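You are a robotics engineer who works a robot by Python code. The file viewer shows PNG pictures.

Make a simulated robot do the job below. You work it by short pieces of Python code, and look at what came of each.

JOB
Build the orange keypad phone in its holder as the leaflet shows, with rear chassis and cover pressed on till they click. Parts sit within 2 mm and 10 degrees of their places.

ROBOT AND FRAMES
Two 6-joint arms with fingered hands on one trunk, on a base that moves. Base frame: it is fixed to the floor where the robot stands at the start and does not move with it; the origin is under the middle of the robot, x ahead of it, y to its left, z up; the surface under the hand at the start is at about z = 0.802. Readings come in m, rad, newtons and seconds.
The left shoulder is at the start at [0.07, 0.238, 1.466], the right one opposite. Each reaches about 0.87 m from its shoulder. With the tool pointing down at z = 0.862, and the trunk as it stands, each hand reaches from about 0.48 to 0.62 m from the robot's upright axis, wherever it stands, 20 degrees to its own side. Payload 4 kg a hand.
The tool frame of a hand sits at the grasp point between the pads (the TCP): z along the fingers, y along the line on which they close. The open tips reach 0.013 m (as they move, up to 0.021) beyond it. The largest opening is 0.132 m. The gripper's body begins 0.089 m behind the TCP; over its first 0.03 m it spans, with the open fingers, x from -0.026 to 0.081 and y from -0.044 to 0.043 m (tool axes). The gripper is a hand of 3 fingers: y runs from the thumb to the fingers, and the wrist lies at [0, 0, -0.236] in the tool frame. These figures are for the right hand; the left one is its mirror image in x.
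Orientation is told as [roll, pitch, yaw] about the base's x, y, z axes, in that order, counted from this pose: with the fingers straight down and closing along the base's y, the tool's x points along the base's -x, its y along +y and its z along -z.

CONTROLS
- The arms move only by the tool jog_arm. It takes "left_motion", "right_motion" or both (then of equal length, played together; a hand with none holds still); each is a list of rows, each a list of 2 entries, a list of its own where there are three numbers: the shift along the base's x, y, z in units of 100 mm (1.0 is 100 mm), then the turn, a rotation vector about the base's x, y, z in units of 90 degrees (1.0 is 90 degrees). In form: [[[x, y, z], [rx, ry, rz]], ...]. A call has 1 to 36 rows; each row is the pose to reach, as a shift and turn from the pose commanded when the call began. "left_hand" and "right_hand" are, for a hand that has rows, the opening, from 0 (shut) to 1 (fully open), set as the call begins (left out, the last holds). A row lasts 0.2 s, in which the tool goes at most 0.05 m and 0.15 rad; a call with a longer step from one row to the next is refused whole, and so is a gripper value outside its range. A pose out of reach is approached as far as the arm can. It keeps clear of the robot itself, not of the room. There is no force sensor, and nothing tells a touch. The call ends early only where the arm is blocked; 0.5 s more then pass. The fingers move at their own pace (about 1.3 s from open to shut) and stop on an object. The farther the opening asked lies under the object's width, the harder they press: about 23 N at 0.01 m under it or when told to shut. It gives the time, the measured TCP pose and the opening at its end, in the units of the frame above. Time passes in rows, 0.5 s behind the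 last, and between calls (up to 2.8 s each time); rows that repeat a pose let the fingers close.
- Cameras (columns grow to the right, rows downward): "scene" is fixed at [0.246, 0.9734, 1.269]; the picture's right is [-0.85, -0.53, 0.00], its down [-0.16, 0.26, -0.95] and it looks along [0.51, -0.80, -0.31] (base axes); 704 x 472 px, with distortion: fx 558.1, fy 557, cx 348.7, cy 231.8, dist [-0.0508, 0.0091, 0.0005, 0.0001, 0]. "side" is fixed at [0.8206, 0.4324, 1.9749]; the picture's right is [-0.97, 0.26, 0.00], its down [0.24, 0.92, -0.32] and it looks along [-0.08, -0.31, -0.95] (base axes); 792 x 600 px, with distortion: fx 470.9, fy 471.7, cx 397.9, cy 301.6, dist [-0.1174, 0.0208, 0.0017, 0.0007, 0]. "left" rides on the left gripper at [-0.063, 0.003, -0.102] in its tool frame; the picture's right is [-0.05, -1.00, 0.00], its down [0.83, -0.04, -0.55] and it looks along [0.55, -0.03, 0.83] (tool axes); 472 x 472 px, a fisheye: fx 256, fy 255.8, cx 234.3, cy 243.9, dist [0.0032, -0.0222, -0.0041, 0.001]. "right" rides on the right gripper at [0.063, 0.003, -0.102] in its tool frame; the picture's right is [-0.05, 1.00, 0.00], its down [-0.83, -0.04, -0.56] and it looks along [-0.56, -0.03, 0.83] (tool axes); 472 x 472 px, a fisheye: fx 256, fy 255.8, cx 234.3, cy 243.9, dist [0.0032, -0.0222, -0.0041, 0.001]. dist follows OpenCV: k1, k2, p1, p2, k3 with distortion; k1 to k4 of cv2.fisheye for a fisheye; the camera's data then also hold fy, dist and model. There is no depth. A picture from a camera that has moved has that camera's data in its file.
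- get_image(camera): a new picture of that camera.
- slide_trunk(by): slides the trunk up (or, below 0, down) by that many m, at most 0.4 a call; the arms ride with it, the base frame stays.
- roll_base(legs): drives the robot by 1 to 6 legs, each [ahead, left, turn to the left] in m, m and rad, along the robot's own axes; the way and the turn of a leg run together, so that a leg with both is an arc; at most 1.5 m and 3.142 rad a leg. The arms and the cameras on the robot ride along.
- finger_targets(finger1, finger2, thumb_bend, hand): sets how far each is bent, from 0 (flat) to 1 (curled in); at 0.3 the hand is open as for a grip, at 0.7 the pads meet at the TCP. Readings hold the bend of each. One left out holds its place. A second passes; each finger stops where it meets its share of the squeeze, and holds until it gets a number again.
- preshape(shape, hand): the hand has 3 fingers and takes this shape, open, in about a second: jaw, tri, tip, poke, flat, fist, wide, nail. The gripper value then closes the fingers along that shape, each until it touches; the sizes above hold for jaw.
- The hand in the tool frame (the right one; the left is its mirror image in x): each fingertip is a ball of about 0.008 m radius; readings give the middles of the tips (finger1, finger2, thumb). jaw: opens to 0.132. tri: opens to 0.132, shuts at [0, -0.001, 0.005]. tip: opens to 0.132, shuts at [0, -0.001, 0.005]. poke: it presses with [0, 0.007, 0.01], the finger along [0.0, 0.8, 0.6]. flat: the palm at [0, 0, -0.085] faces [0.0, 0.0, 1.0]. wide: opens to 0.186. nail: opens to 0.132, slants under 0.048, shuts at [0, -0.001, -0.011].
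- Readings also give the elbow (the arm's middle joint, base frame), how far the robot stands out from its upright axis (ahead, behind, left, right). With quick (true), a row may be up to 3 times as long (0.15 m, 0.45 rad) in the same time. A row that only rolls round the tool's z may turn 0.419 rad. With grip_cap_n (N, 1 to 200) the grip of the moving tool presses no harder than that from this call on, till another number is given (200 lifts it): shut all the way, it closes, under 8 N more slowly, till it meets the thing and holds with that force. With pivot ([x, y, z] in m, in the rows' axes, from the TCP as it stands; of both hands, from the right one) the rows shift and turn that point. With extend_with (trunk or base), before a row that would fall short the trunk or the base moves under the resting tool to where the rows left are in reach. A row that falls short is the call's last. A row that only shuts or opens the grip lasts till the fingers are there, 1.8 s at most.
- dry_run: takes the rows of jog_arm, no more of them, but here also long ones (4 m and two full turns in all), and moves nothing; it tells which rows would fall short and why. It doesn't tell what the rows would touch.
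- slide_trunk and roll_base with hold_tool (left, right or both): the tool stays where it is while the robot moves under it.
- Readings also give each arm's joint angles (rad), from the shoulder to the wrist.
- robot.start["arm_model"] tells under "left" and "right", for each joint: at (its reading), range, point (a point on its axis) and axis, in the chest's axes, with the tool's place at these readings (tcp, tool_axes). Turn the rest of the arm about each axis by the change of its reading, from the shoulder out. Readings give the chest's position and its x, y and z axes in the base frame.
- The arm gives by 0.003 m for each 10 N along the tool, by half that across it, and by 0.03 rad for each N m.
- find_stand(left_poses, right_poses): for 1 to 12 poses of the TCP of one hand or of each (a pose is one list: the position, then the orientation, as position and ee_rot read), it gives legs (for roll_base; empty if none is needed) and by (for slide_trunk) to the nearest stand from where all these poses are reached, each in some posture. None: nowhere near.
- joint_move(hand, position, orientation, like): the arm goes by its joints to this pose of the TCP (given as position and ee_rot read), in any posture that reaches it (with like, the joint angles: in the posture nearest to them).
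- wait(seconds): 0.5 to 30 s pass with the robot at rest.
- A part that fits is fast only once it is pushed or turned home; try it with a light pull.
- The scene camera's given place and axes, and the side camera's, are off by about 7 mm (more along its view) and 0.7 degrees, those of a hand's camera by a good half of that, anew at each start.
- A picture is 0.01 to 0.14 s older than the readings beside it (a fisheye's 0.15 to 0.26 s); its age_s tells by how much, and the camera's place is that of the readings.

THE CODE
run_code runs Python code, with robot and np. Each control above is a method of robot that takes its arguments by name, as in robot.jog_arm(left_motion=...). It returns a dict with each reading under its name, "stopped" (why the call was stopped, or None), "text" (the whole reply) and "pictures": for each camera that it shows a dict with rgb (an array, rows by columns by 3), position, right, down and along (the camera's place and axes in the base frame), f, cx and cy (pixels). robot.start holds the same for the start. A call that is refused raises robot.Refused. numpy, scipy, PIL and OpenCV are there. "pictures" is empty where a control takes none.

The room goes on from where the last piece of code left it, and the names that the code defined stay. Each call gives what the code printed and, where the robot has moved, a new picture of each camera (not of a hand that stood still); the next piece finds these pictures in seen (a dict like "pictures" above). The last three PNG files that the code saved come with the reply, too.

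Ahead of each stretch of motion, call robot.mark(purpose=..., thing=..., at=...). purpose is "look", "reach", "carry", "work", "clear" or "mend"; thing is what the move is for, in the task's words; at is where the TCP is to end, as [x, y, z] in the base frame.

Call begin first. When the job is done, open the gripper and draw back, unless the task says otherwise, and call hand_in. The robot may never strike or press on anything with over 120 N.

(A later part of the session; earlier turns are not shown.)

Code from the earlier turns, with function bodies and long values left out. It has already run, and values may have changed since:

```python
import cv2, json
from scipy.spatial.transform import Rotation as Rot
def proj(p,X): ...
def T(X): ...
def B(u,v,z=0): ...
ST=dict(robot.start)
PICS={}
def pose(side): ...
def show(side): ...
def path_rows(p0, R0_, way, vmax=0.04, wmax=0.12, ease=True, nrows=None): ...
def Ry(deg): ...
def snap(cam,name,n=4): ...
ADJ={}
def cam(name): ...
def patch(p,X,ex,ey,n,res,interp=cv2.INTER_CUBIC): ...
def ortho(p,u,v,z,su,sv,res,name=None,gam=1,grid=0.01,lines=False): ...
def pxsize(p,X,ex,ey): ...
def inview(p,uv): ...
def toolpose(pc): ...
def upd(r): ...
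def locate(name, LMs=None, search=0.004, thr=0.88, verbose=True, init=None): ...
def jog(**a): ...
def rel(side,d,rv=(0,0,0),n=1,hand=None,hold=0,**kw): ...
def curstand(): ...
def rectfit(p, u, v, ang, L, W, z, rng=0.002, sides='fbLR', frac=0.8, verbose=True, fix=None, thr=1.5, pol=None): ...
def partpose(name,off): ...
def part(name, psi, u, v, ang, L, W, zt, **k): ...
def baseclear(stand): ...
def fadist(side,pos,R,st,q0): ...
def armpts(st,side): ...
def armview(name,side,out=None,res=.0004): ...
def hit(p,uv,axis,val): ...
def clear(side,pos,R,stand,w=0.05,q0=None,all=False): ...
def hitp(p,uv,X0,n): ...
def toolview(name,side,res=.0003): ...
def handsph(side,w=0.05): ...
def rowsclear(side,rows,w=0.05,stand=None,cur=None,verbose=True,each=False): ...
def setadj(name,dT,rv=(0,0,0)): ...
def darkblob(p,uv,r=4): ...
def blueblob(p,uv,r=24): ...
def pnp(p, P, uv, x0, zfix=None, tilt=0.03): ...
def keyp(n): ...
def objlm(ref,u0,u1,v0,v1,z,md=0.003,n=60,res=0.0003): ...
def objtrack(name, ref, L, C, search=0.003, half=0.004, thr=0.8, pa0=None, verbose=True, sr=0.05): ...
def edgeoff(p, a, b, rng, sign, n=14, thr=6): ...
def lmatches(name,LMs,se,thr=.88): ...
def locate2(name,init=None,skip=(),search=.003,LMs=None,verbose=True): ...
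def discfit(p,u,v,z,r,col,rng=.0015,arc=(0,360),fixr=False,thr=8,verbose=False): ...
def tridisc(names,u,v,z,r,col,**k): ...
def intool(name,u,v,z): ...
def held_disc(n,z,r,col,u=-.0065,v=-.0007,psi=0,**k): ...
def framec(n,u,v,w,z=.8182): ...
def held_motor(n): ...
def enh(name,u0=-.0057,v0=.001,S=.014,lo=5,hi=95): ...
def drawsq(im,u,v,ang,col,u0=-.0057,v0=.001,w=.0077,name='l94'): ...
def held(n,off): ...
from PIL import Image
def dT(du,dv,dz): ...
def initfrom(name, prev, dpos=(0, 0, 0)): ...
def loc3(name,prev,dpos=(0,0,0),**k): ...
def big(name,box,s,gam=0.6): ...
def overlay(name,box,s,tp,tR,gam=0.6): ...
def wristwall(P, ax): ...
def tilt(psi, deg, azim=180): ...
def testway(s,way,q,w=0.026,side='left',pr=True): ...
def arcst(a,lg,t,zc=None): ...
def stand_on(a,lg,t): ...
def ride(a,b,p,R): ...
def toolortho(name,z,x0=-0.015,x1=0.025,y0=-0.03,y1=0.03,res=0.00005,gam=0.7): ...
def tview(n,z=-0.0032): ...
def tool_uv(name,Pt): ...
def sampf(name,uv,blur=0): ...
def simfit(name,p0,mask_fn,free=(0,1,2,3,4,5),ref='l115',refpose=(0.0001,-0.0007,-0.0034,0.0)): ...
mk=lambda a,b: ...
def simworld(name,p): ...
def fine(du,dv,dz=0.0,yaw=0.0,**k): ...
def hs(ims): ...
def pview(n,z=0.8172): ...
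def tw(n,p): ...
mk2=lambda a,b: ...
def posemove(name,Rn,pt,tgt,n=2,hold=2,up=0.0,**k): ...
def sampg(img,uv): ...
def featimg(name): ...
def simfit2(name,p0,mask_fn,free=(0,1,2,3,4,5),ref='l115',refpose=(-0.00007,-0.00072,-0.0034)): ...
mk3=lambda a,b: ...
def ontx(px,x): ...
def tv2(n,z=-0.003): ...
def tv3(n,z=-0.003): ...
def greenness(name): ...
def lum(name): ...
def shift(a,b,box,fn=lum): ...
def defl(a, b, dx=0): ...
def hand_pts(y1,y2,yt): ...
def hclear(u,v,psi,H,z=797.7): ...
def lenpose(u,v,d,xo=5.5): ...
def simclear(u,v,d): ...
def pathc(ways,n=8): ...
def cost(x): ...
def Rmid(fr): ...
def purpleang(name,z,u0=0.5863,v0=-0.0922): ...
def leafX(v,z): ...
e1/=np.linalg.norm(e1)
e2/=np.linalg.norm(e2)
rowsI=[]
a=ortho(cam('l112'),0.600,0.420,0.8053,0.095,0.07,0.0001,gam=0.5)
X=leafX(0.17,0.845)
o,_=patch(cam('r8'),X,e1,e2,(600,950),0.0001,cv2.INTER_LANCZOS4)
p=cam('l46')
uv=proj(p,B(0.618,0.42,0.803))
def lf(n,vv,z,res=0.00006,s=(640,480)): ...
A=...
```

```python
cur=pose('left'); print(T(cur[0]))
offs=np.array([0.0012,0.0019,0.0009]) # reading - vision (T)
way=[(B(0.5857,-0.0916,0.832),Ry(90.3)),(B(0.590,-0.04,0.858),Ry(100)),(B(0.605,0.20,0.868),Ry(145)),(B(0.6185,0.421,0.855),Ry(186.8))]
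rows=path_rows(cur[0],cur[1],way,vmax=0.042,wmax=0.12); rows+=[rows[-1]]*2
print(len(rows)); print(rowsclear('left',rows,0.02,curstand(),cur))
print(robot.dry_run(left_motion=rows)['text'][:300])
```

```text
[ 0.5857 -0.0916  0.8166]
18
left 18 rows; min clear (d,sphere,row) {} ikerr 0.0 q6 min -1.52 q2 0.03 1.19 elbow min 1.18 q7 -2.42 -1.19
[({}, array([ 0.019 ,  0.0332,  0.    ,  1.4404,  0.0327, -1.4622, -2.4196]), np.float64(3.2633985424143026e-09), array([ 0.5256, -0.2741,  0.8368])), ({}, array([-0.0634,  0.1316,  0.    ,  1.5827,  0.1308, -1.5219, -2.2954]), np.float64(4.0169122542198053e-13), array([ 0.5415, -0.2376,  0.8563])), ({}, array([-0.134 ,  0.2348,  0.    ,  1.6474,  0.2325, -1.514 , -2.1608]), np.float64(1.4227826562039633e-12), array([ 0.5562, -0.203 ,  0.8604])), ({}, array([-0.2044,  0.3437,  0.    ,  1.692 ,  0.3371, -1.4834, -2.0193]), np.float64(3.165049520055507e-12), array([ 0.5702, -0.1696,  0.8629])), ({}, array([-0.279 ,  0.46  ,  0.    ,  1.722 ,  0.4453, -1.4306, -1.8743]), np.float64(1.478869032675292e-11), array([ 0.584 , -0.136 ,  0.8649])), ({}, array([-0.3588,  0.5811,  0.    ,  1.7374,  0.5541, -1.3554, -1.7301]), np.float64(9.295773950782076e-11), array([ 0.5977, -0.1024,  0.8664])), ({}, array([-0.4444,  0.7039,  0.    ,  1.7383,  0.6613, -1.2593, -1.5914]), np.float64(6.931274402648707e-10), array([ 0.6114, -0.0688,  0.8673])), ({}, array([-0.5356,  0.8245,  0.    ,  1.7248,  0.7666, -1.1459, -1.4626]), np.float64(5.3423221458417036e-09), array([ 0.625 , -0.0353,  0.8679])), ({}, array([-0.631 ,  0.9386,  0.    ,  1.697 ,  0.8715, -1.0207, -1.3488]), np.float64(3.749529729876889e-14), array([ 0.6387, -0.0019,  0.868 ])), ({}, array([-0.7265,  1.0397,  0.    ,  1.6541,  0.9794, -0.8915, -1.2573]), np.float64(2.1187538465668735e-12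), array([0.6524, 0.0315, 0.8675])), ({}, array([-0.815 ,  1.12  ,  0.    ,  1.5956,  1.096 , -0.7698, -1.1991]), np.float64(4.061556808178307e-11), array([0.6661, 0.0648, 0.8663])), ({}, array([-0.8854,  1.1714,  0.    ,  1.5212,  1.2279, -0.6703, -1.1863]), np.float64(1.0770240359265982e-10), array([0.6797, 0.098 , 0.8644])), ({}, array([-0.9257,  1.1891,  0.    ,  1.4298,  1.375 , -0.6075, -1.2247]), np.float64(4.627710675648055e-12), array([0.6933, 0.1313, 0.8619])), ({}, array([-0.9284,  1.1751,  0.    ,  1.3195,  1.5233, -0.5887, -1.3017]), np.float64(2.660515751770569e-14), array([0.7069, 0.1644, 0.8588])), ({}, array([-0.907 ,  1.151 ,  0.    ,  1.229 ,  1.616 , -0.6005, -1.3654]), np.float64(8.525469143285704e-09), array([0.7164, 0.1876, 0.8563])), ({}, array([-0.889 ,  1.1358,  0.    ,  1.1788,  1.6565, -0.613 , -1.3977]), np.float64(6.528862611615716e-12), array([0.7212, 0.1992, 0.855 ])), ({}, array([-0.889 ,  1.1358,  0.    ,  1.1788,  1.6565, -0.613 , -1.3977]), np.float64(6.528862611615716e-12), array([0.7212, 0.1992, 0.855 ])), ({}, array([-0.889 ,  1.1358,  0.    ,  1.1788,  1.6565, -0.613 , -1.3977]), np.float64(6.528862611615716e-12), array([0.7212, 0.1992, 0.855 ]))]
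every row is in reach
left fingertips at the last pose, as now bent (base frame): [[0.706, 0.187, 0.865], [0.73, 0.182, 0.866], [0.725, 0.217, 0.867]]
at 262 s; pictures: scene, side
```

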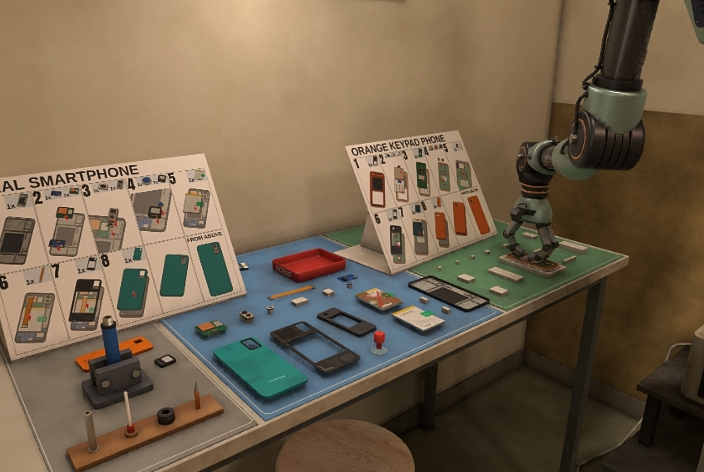

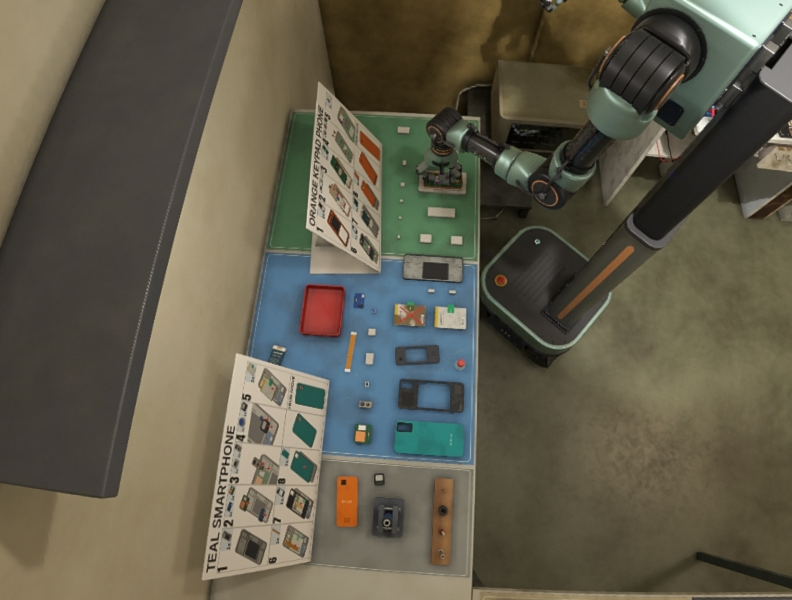

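```python
robot.mark(purpose='reach',thing='rear chassis',at=B(0.6175,0.4195,0.813).tolist())
r=jog(left_motion=rows[:-1]); show('left'); print(r['stopped'])
r=upd(robot.preshape(shape='jaw',hand='left')); show('left')
print({k:ST[k] for k in ST if 'left' in k and ('tip' in k or 'bend' in k)})
snap('left','l148',n=6); print(locate('l148',search=0.007))
a=ortho(cam('l148'),0.618,0.420,0.8053,0.135,0.09,0.00013,gam=0.6,name='a.png')
```

```text
left pos [0.7209 0.1994 0.855 ] T [0.6182 0.4211 0.855 ] rpy [  0.    0.2 167.8] w 0.0149 q [-0.908, 1.14, 0.0, 1.185, 1.674, -0.593, -1.408] base [0.0959, -0.0485, -1.028] chest 1.4557 t 266.9
None
left pos [0.7211 0.1995 0.8551] T [0.6183 0.4212 0.8551] rpy [  0.    0.2 167.8] w 0.1261 q [-0.908, 1.14, 0.0, 1.185, 1.674, -0.593, -1.41] base [0.0959, -0.0485, -1.028] chest 1.4556 t 267.8
{'left_bend': [0.31, 0.31, 0.32], 'left_fingertips': [[-0.0119, 0.0721, 0.0053], [0.012, 0.0722, 0.0052], [-0.001, -0.0736, 0.0048]]}
l148 n 36 med 0.37 adj [-0.0019 -0.002   0.0031 -0.0018 -0.0002 -0.0007] tool T [0.616  0.4202 0.8527] rpy [  0.05   0.12 167.66]
(array([0.7185, 0.1993, 0.8527]), array([[ 0.9769, -0.2137,  0.0018],
       [-0.2137, -0.9769, -0.0013],
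       [ 0.002 ,  0.0009, -1.    ]]))
at 268 s; pictures: scene, left, side, a.png
```

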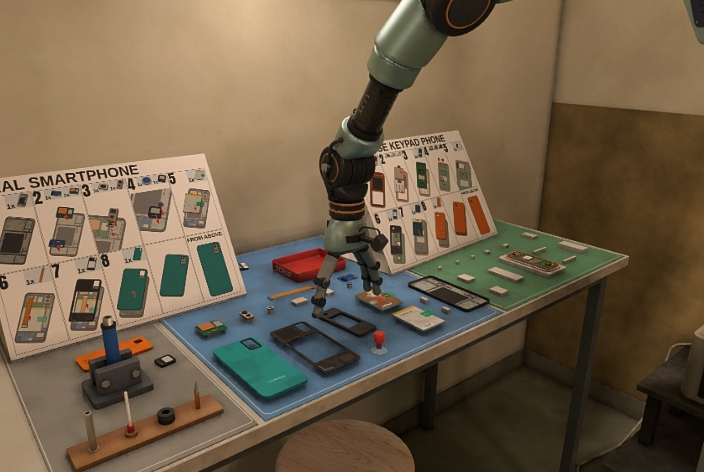

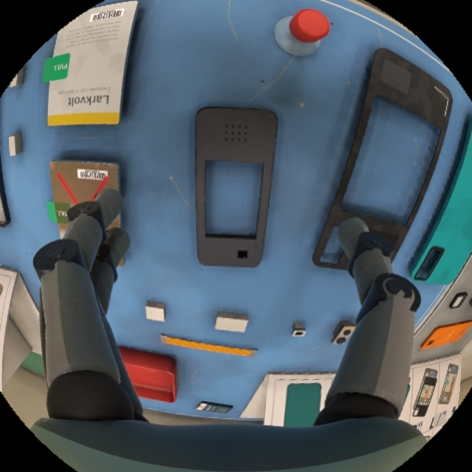

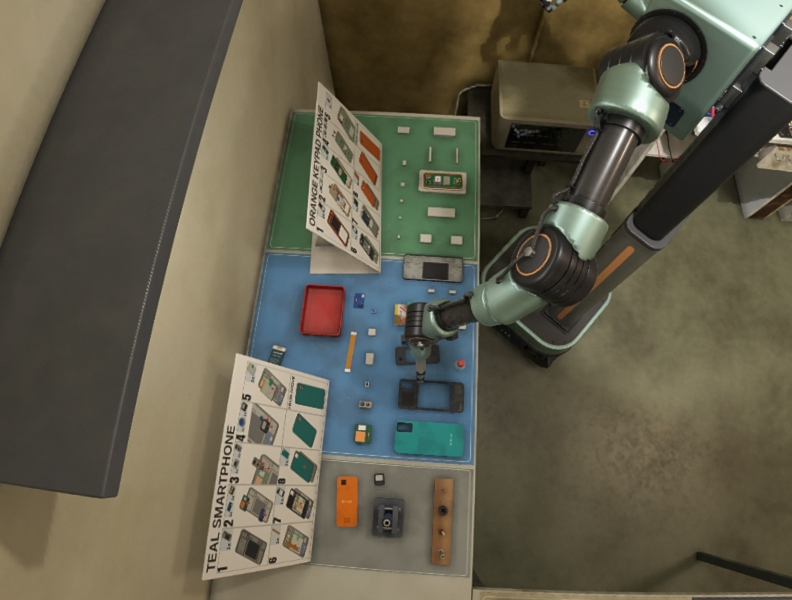

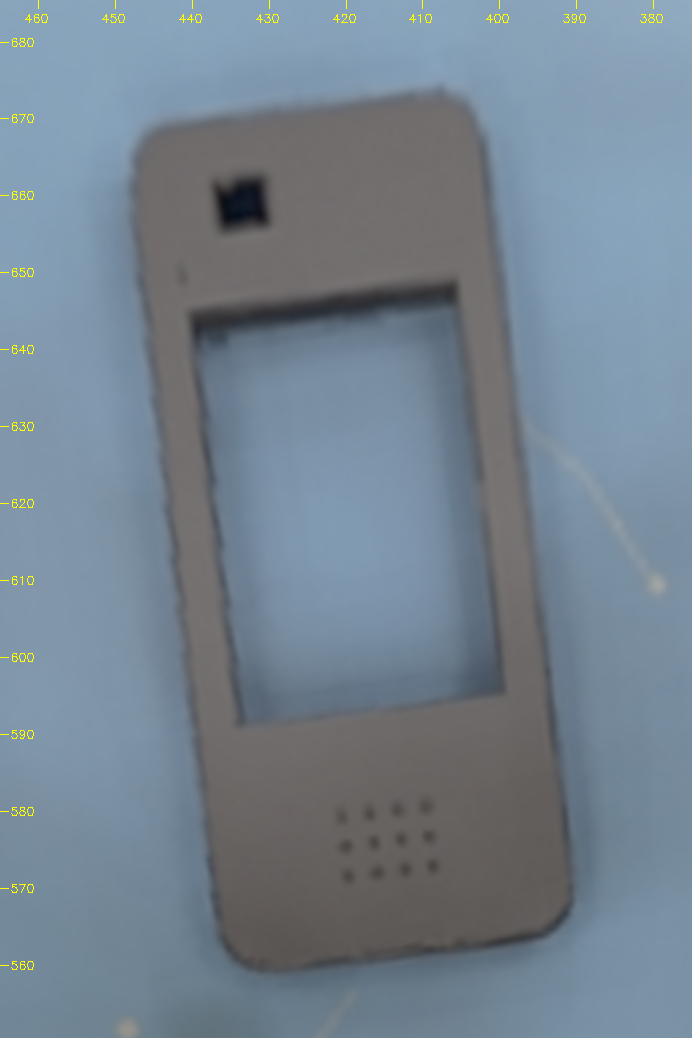

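```python
p=cam('l148'); ch=rectfit(p,0.6165,0.4195,6.8,0.110,0.0475,0.8052,rng=0.002,frac=.6); wn=rectfit(p,0.620,0.4195,6.8,0.054,0.035,0.8052,rng=0.0012,frac=.7)
tp,tR=toolpose(p); Rn=Ry(180+ch[2]); tgt=B(ch[0],ch[1],0.826)
rows=path_rows(tp,tR,[(tgt,Rn)],vmax=0.008); rows+=[rows[-1]]*2; print(len(rows))
r=jog(left_motion=rows,left_hand=0.46); show('left')
print({k:ST[k] for k in ST if 'left' in k and ('tip' in k or 'bend' in k)})
snap('left','l149',n=6); initfrom('l149','l148',tgt-tp); print(locate('l149'))
a=ortho(cam('l149'),0.618,0.420,0.8052,0.135,0.11,0.00013,gam=0.6,name='a.png')
p=cam('l149'); ch2=rectfit(p,*ch,0.8052,rng=0.002,frac=.6); wn2=rectfit(p,*wn,0.8052,rng=0.0012,frac=.7)
```

```text
rect u 616.31 v 419.24 ang 6.74 L 111.82 W 47.31 {'f': 21, 'b': 24, 'L': 22, 'R': 23}
rect u 620.31 v 419.13 ang 6.61 L 53.90 W 34.94 {'f': 15, 'b': 19, 'L': 19, 'R': 21}
7
left pos [0.72   0.2006 0.8281] T [0.6169 0.4219 0.8281] rpy [  0.    0.  168.3] w 0.0607 q [-0.735, 1.012, 0.0, 1.059, 1.546, -0.679, -1.466] base [0.0959, -0.0485, -1.028] chest 1.4556 t 269.7
{'left_bend': [0.52, 0.52, 0.51], 'left_fingertips': [[-0.0116, 0.0368, 0.0046], [0.0125, 0.0372, 0.0061], [0.0001, -0.0412, 0.0039]]}
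l149 n 29 med 0.33 adj [-0.0019 -0.0028  0.0018  0.0013  0.0024  0.0041] tool T [0.6155 0.4202 0.8256] rpy [  0.2    0.19 168.35]
(array([0.7181, 0.1994, 0.8256]), array([[ 0.9794, -0.2019,  0.0026],
       [-0.2019, -0.9794, -0.0042],
       [ 0.0034,  0.0036, -1.    ]]))
rect u 616.13 v 419.03 ang 7.02 L 111.91 W 46.80 {'f': 13, 'b': 25, 'L': 25, 'R': 21}
rect u 620.23 v 418.97 ang 6.85 L 53.89 W 34.51 {'f': 15, 'b': 13, 'L': 25, 'R': 25}
at 270 s; pictures: scene, left, side, a.png
```

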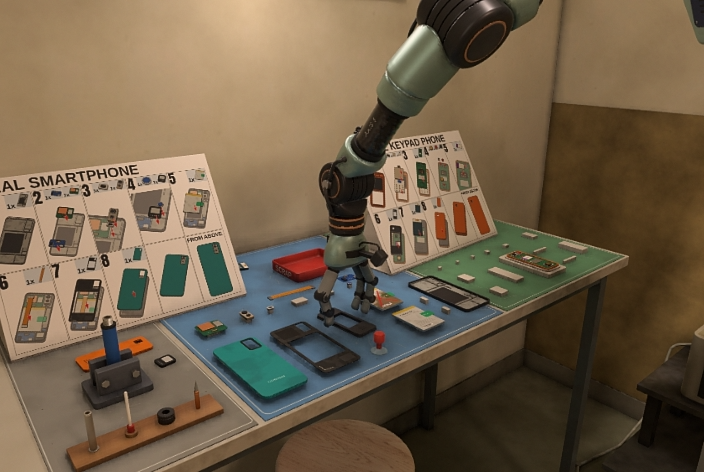

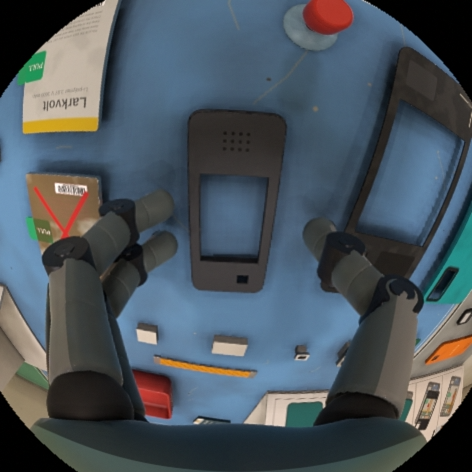

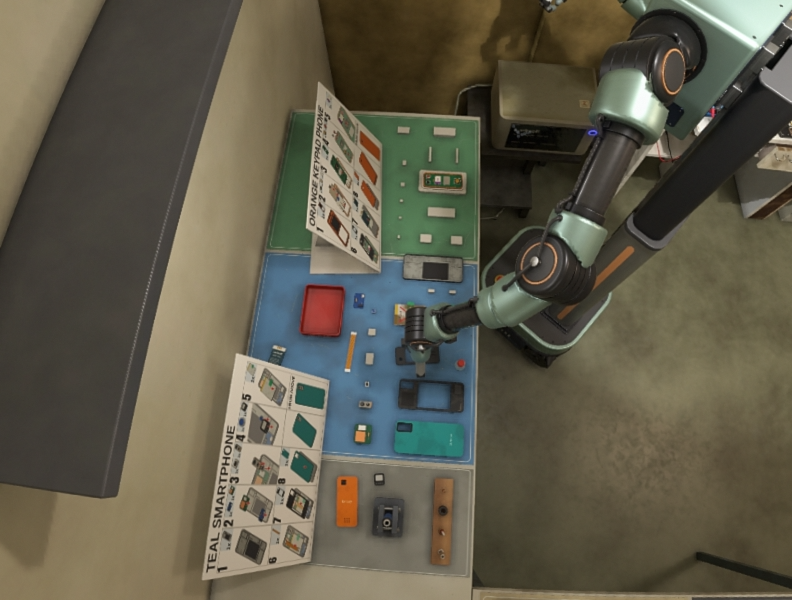

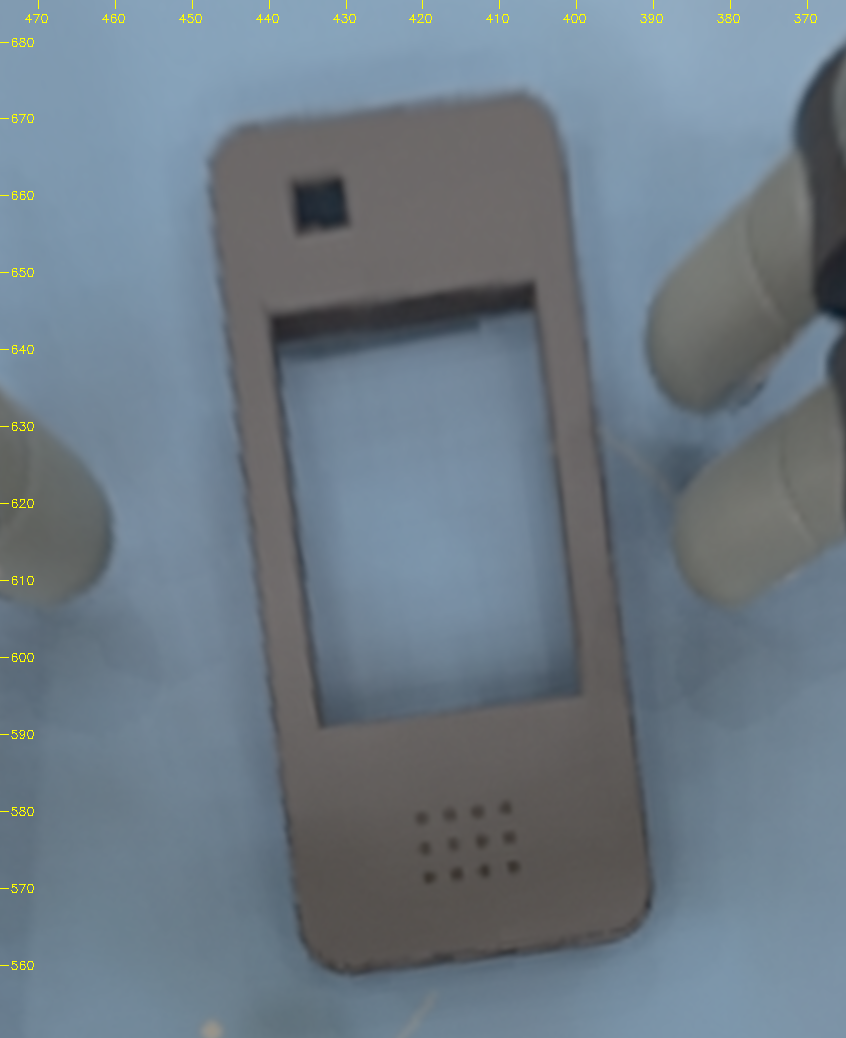

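```python
tp,tR=toolpose(cam('l149')); Rn=Ry(186.85); tgt=B(0.6164,0.4177,0.8124)
d=tgt-tp; rv=Rot.from_matrix(Rn@tR.T).as_rotvec()
rows=[[((np.array([d[0],d[1],0])*min(1,f*2)+np.array([0,0,d[2]*f]))/0.1).tolist(),(rv/(np.pi/2)).tolist()] for f in (0.35,0.7,0.92,1,1)]
r=jog(left_motion=rows); show('left')
r=rel('left',[0,0,0],n=1,hand=0.28,hold=3,grip_cap_n=8)
print({k:ST[k] for k in ST if 'left' in k and ('tip' in k or 'bend' in k)})
snap('left','l150',n=6); initfrom('l150','l149',d); print(locate('l150'))
a=ortho(cam('l150'),0.618,0.420,0.8052,0.135,0.11,0.00013,gam=0.6,name='a.png')
p=cam('l150'); wn3=rectfit(p,*wn2,0.8052,rng=0.0015,frac=.7)
```

```text
left pos [0.7212 0.1961 0.8167] T [0.6195 0.4181 0.8167] rpy [ -0.1  -0.3 167.9] w 0.0599 q [-0.644, 0.962, 0.0, 0.991, 1.489, -0.723, -1.508] base [0.0959, -0.0485, -1.028] chest 1.4562 t 270.9
left pos [0.7219 0.1932 0.8155] T [0.6211 0.4155 0.8155] rpy [ -0.1  -0.3 167.8] w 0.0444 q [-0.639, 0.96, 0.0, 0.988, 1.485, -0.726, -1.51] base [0.0959, -0.0485, -1.028] chest 1.4565 t 272.2
{'left_bend': [0.57, 0.57, 0.57], 'left_fingertips': [[-0.0113, 0.0293, 0.0048], [0.0118, 0.03, 0.0042], [-0.0004, -0.0283, 0.0024]]}
l150 n 29 med 0.38 adj [-0.0024 -0.0025  0.0023  0.      0.0003 -0.0001] tool T [0.6186 0.4151 0.8137] rpy [ -0.02  -0.24 167.76]
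(array([0.7194, 0.1936, 0.8137]), array([[ 0.9772, -0.2121, -0.004 ],
       [-0.2121, -0.9773,  0.0013],
       [-0.0042, -0.0004, -1.    ]]))
rect u 620.17 v 418.28 ang 6.32 L 54.77 W 33.11 {'f': 16, 'b': 11, 'L': 12, 'R': 15}
at 272 s; pictures: scene, left, side, a.png
```

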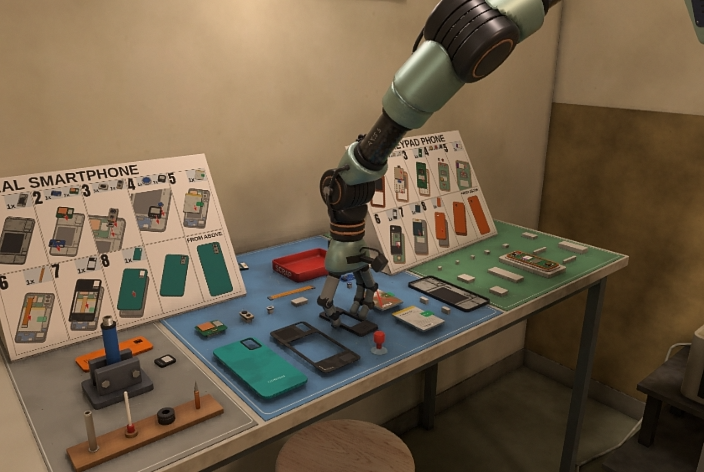

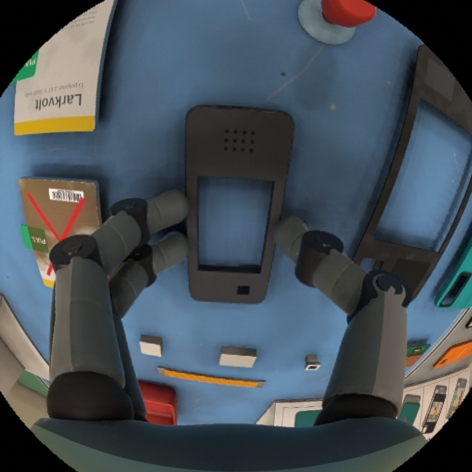

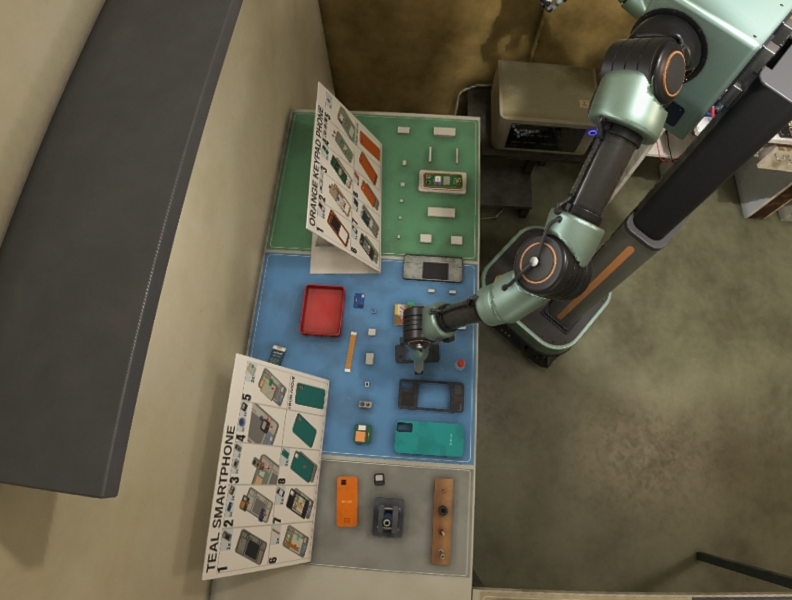

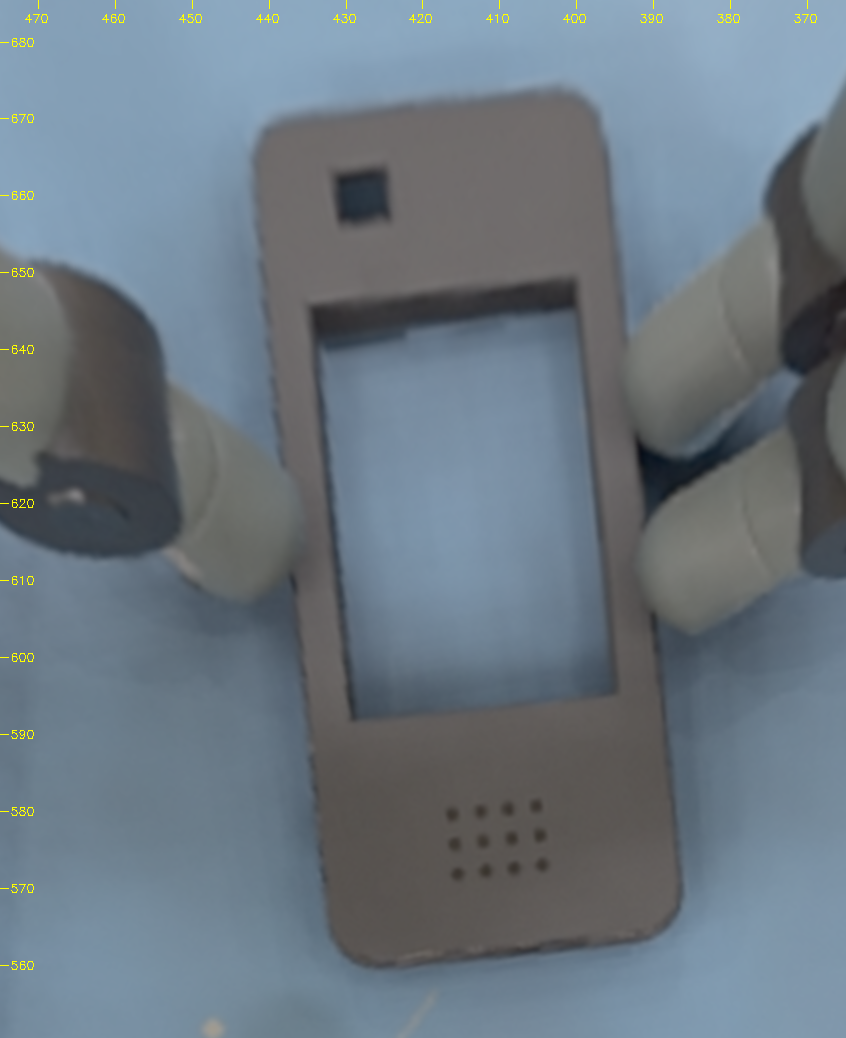

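```python
def chpt(a,b,c=ch2,z=0.8052):
    t=np.radians(c[2]); return B(c[0]+a*np.cos(t)-b*np.sin(t),c[1]+a*np.sin(t)+b*np.cos(t),z)
pa=cam('l149'); LCH=[]
# dots, camera hole, near window corners and outline corners
cand=objlm('l149',0.556,0.678,0.385,0.452,0.8052,md=0.003,n=60)
for l in cand:
    X=T(l['X']); t=np.radians(ch2[2]); a=(X[0]-ch2[0])*np.cos(t)+(X[1]-ch2[1])*np.sin(t); b=-(X[0]-ch2[0])*np.sin(t)+(X[1]-ch2[1])*np.cos(t)
    if abs(a)<0.056 and abs(b)<0.0236 and not(0.02<a<0.029 and abs(b)<0.019): LCH.append(l); l['ab']=(a,b)
print(len(LCH),[tuple((np.array(l['ab'])*1000).round().astype(int)) for l in LCH])
CCH=B(ch2[0],ch2[1],0.8052)
C0,R0c,t0c=objtrack('l150','l149',LCH,CCH,search=0.007,pa0=cam('l150'))
robot.mark(purpose='carry',thing='rear chassis',at=B(0.5713,-0.0932,0.832).tolist())
r=rel('left',[0,0,0.011],n=2,hold=2)
print({k:ST[k] for k in ST if 'left' in k and ('tip' in k or 'bend' in k)})
snap('left','l151',n=6); initfrom('l151','l150',[0,0,0.0097]); locate('l151')
def oldcam(name,R,t):
    p=cam(name); return dict(position=R.T@(np.array(p['position'])-t),right=R.T@p['right'],down=R.T@p['down'],along=R.T@p['along'])
g150=oldcam('l150',R0c,t0c)
C1,R1c,t1c=objtrack('l151','l149',LCH,CCH,search=0.006,pa0=g150)
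a=np.hstack([cv2.resize(PICS[n]['rgb'][90:320,140:340],None,fx=3,fy=3,interpolation=cv2.INTER_LANCZOS4) for n in('l150','l151')]); Image.fromarray((255*(a/255)**.6).astype(np.uint8)).save('a.png')
```

```text
48 [(np.int64(41), np.int64(12)), (np.int64(30), np.int64(-17)), (np.int64(42), np.int64(6)), (np.int64(30), np.int64(17)), (np.int64(47), np.int64(6)), (np.int64(47), np.int64(12)), (np.int64(-44), np.int64(-5)), (np.int64(-45), np.int64(6)), (np.int64(-44), np.int64(2)), (np.int64(-37), np.int64(-2)), (np.int64(-23), np.int64(17)), (np.int64(-45), np.int64(-2)), (np.int64(-37), np.int64(-5)), (np.int64(-40), np.int64(-5)), (np.int64(-37), np.int64(5)), (np.int64(-41), np.int64(-2)), (np.int64(-36), np.int64(2)), (np.int64(-41), np.int64(6)), (np.int64(-40), np.int64(2)), (np.int64(52), np.int64(22)), (np.int64(56), np.int64(-19)), (np.int64(-52), np.int64(-22)), (np.int64(-23), np.int64(-17)), (np.int64(55), np.int64(18)), (np.int64(48), np.int64(23)), (np.int64(52), np.int64(-23)), (np.int64(-55), np.int64(20)), (np.int64(13), np.int64(23)), (np.int64(-55), np.int64(4)), (np.int64(-50), np.int64(23)), (np.int64(44), np.int64(23)), (np.int64(-45), np.int64(23)), (np.int64(-55), np.int64(7)), (np.int64(36), np.int64(23)), (np.int64(-18), np.int64(17)), (np.int64(9), np.int64(-17)), (np.int64(13), np.int64(-23)), (np.int64(20), np.int64(23)), (np.int64(-23), np.int64(12)), (np.int64(31), np.int64(23)), (np.int64(-55), np.int64(-4)), (np.int64(55), np.int64(15)), (np.int64(-4), np.int64(17)), (np.int64(-34), np.int64(22)), (np.int64(-26), np.int64(-23)), (np.int64(-55), np.int64(17)), (np.int64(-22), np.int64(-11)), (np.int64(26), np.int64(23))]
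l150 n 29 med 0.14 centre [616.59 414.32 805.27] rot(u,v,z) [ 0.09 -0.16 -1.13] in tool [-2.07  0.51  8.48]
left pos [0.7205 0.1984 0.8243] T [0.6181 0.42   0.8243] rpy [ -0.3  -0.3 167.7] w 0.0359 q [-0.698, 0.995, 0.0, 1.04, 1.51, -0.705, -1.471] base [0.0959, -0.0485, -1.028] chest 1.4557 t 273.3
{'left_bend': [0.59, 0.59, 0.59], 'left_fingertips': [[-0.0115, 0.0262, 0.0059], [0.0123, 0.0255, 0.0044], [-0.0002, -0.027, 0.0039]]}
l151 n 9 med 0.49 adj [-0.002   0.0033  0.0023 -0.0193  0.0028  0.0017] tool T [0.6188 0.4188 0.8236] rpy [ -0.03  -1.41 167.87]
l151 n 28 med 0.11 centre [616.97 419.92 806.9 ] rot(u,v,z) [-0.52  0.95 -1.  ] in tool [-1.27 -1.31 16.69]
at 273 s; pictures: scene, left, side, a.png
```

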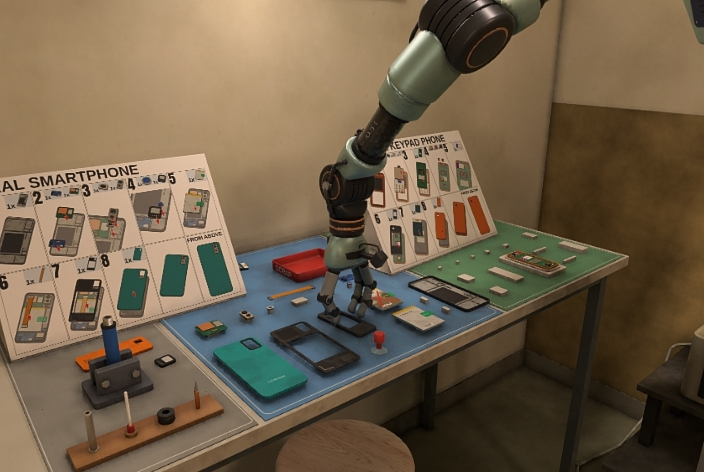

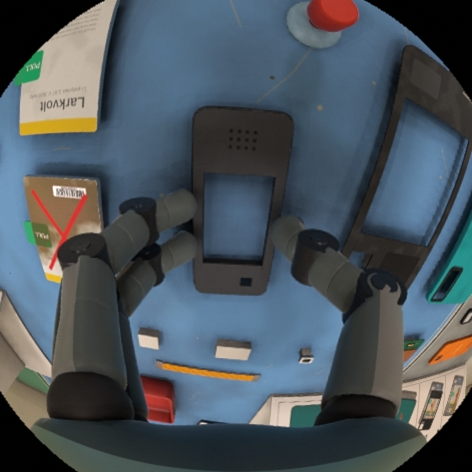

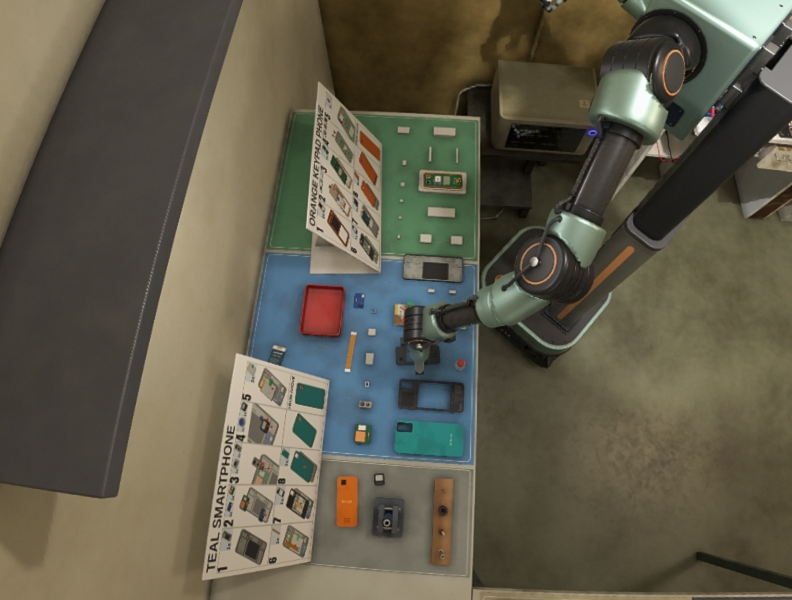

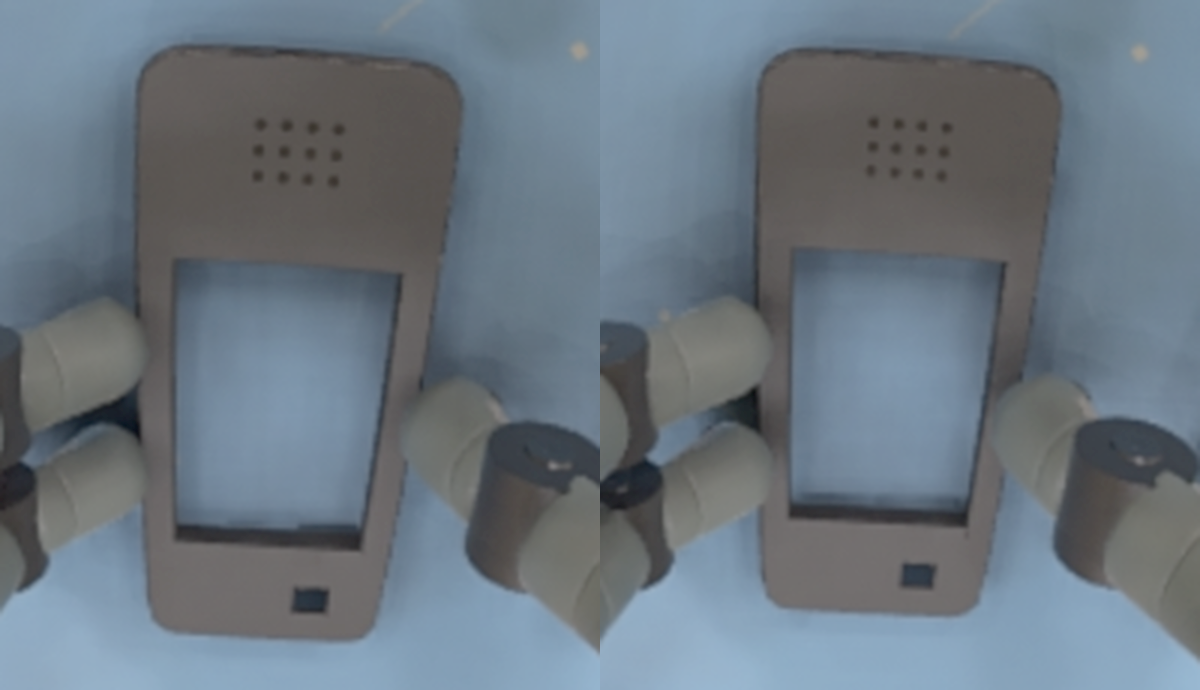

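```python
robot.mark(purpose='mend',thing='rear chassis',at=B(0.6168,0.419,0.798).tolist())
r=rel('left',[0,0,0.010],n=1)
r=upd(robot.preshape(shape='nail',hand='left')); show('left')
rows=[[[0,0,z],[0,0,0]] for z in (0,0,0,-0.02,-0.06,-0.12,-0.18,-0.22,-0.23,-0.23,-0.23)]
r=jog(left_motion=rows,left_hand=0.345,grip_cap_n=12); show('left')
print({k:ST[k] for k in ST if 'left' in k and ('tip' in k or 'bend' in k)})
snap('left','l152',n=6); ADJ['l152']=ADJ['l150'].copy(); locate('l152',search=0.005)
C2,R2c,t2c=objtrack('l152','l149',LCH,CCH,search=0.006,pa0=cam('l152'))
a=ortho(cam('l152'),0.618,0.420,0.8052,0.135,0.11,0.00013,gam=0.6,name='a.png')
```

```text
left pos [0.7216 0.1968 0.8363] T [0.6197 0.4188 0.8363] rpy [ -0.3  -0.3 167.8] w 0.0359 q [-0.766, 1.044, 0.0, 1.096, 1.553, -0.679, -1.436] base [0.0959, -0.0485, -1.028] chest 1.4557 t 273.9
left pos [0.7215 0.1969 0.8361] T [0.6196 0.4189 0.8361] rpy [ -0.3  -0.3 167.7] w 0.1268 q [-0.764, 1.044, 0.0, 1.093, 1.555, -0.681, -1.44] base [0.0959, -0.0485, -1.028] chest 1.4557 t 274.8
left pos [0.7199 0.1963 0.8121] T [0.6182 0.4178 0.8121] rpy [ -0.3  -0.3 167.7] w 0.0446 q [-0.637, 0.951, 0.0, 0.984, 1.471, -0.723, -1.506] base [0.0959, -0.0485, -1.028] chest 1.4557 t 279.0
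{'left_bend': [0.6, 0.6, 0.42], 'left_fingertips': [[-0.0124, 0.03, -0.011], [0.0121, 0.0302, -0.0114], [-0.0005, -0.0322, -0.0122]]}
l152 n 26 med 0.35 adj [-0.0014 -0.0016  0.0031 -0.0015  0.0007  0.0012] tool T [0.6157 0.4174 0.8103] rpy [ -0.29  -0.35 167.79]
l152 n 27 med 0.12 centre [615.22 419.6  805.4 ] rot(u,v,z) [ 0.33 -0.19 -1.13] in tool [-0.23 -2.21  4.89]
at 279 s; pictures: scene, left, side, a.png
```

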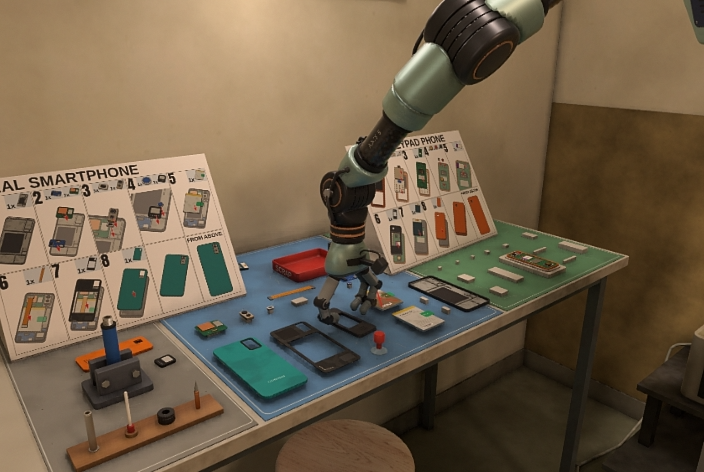

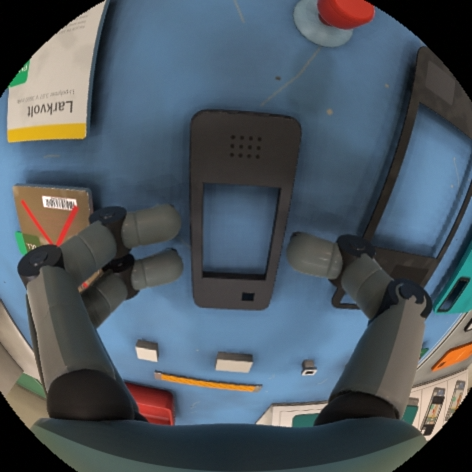

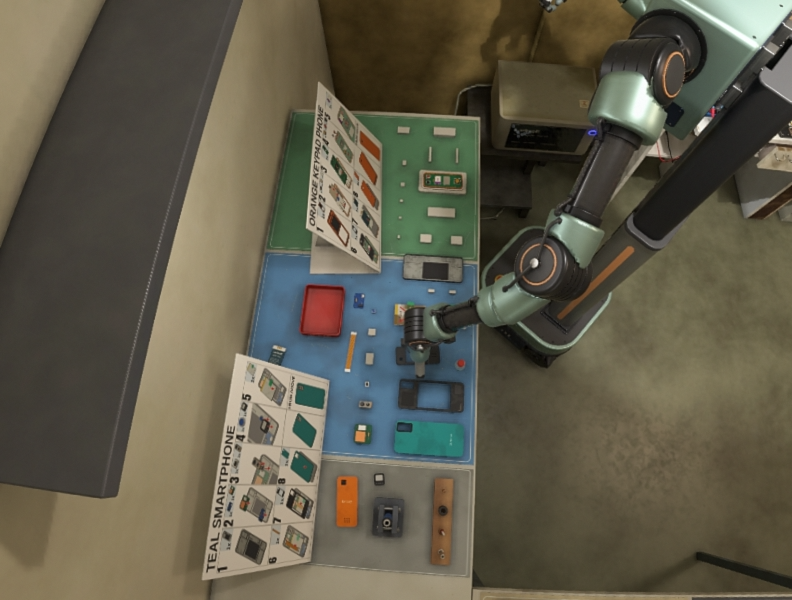

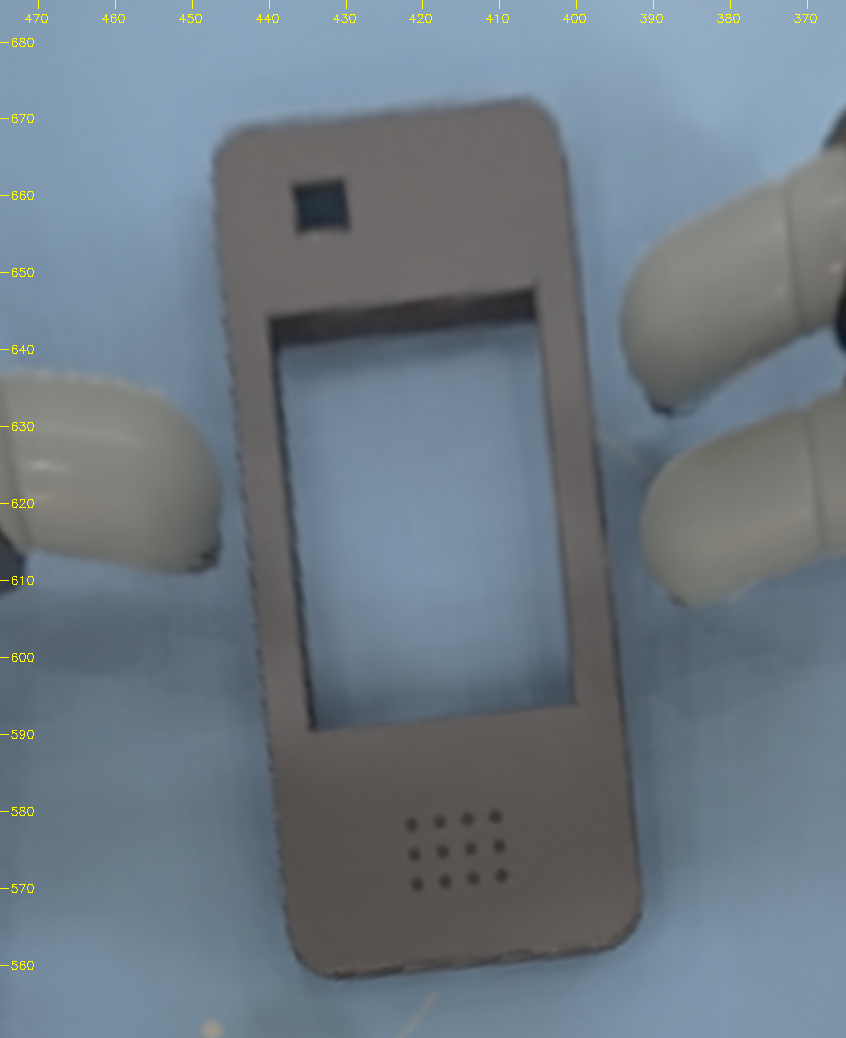

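```python
Rn=Ry(185.75)
d=posemove('l152',Rn,(0,-1.15,-1.7),C2*[1,1,0]+[0,0,0.8052],n=2,hold=3)
print({k:ST[k] for k in ST if 'left' in k and ('tip' in k or 'bend' in k)})
snap('left','l153',n=6); ADJ['l153']=ADJ['l152'].copy(); locate('l153',search=0.004)
C3,R3c,t3c=objtrack('l153','l149',LCH,CCH,search=0.003,pa0=oldcam('l153',R2c,t2c))
a=ortho(cam('l153'),0.618,0.420,0.8052,0.07,0.08,0.00008,gam=0.6,name='a.png')
```

```text
shift [-0.4   1.04 -6.78] turn [-0.25 -0.37 -0.84]
left pos [0.7211 0.1993 0.8049] T [0.6184 0.4211 0.8049] rpy [ -0.1  -0.1 167.4] w 0.0446 q [-0.593, 0.925, 0.0, 0.93, 1.473, -0.728, -1.567] base [0.0959, -0.0485, -1.028] chest 1.4557 t 280.1
{'left_bend': [0.6, 0.6, 0.42], 'left_fingertips': [[-0.0124, 0.03, -0.011], [0.0121, 0.0302, -0.0114], [-0.0005, -0.0322, -0.0122]]}
l153 n 24 med 0.38 adj [-0.0022 -0.0027  0.0034 -0.0009 -0.0006  0.0014] tool T [0.6166 0.4193 0.8029] rpy [  0.05  -0.1  167.29]
l153 n 27 med 0.12 centre [615.18 419.58 805.54] rot(u,v,z) [ 0.38 -0.14 -1.11] in tool [-1.39 -0.4  -2.58]
at 280 s; pictures: scene, left, side, a.png
```

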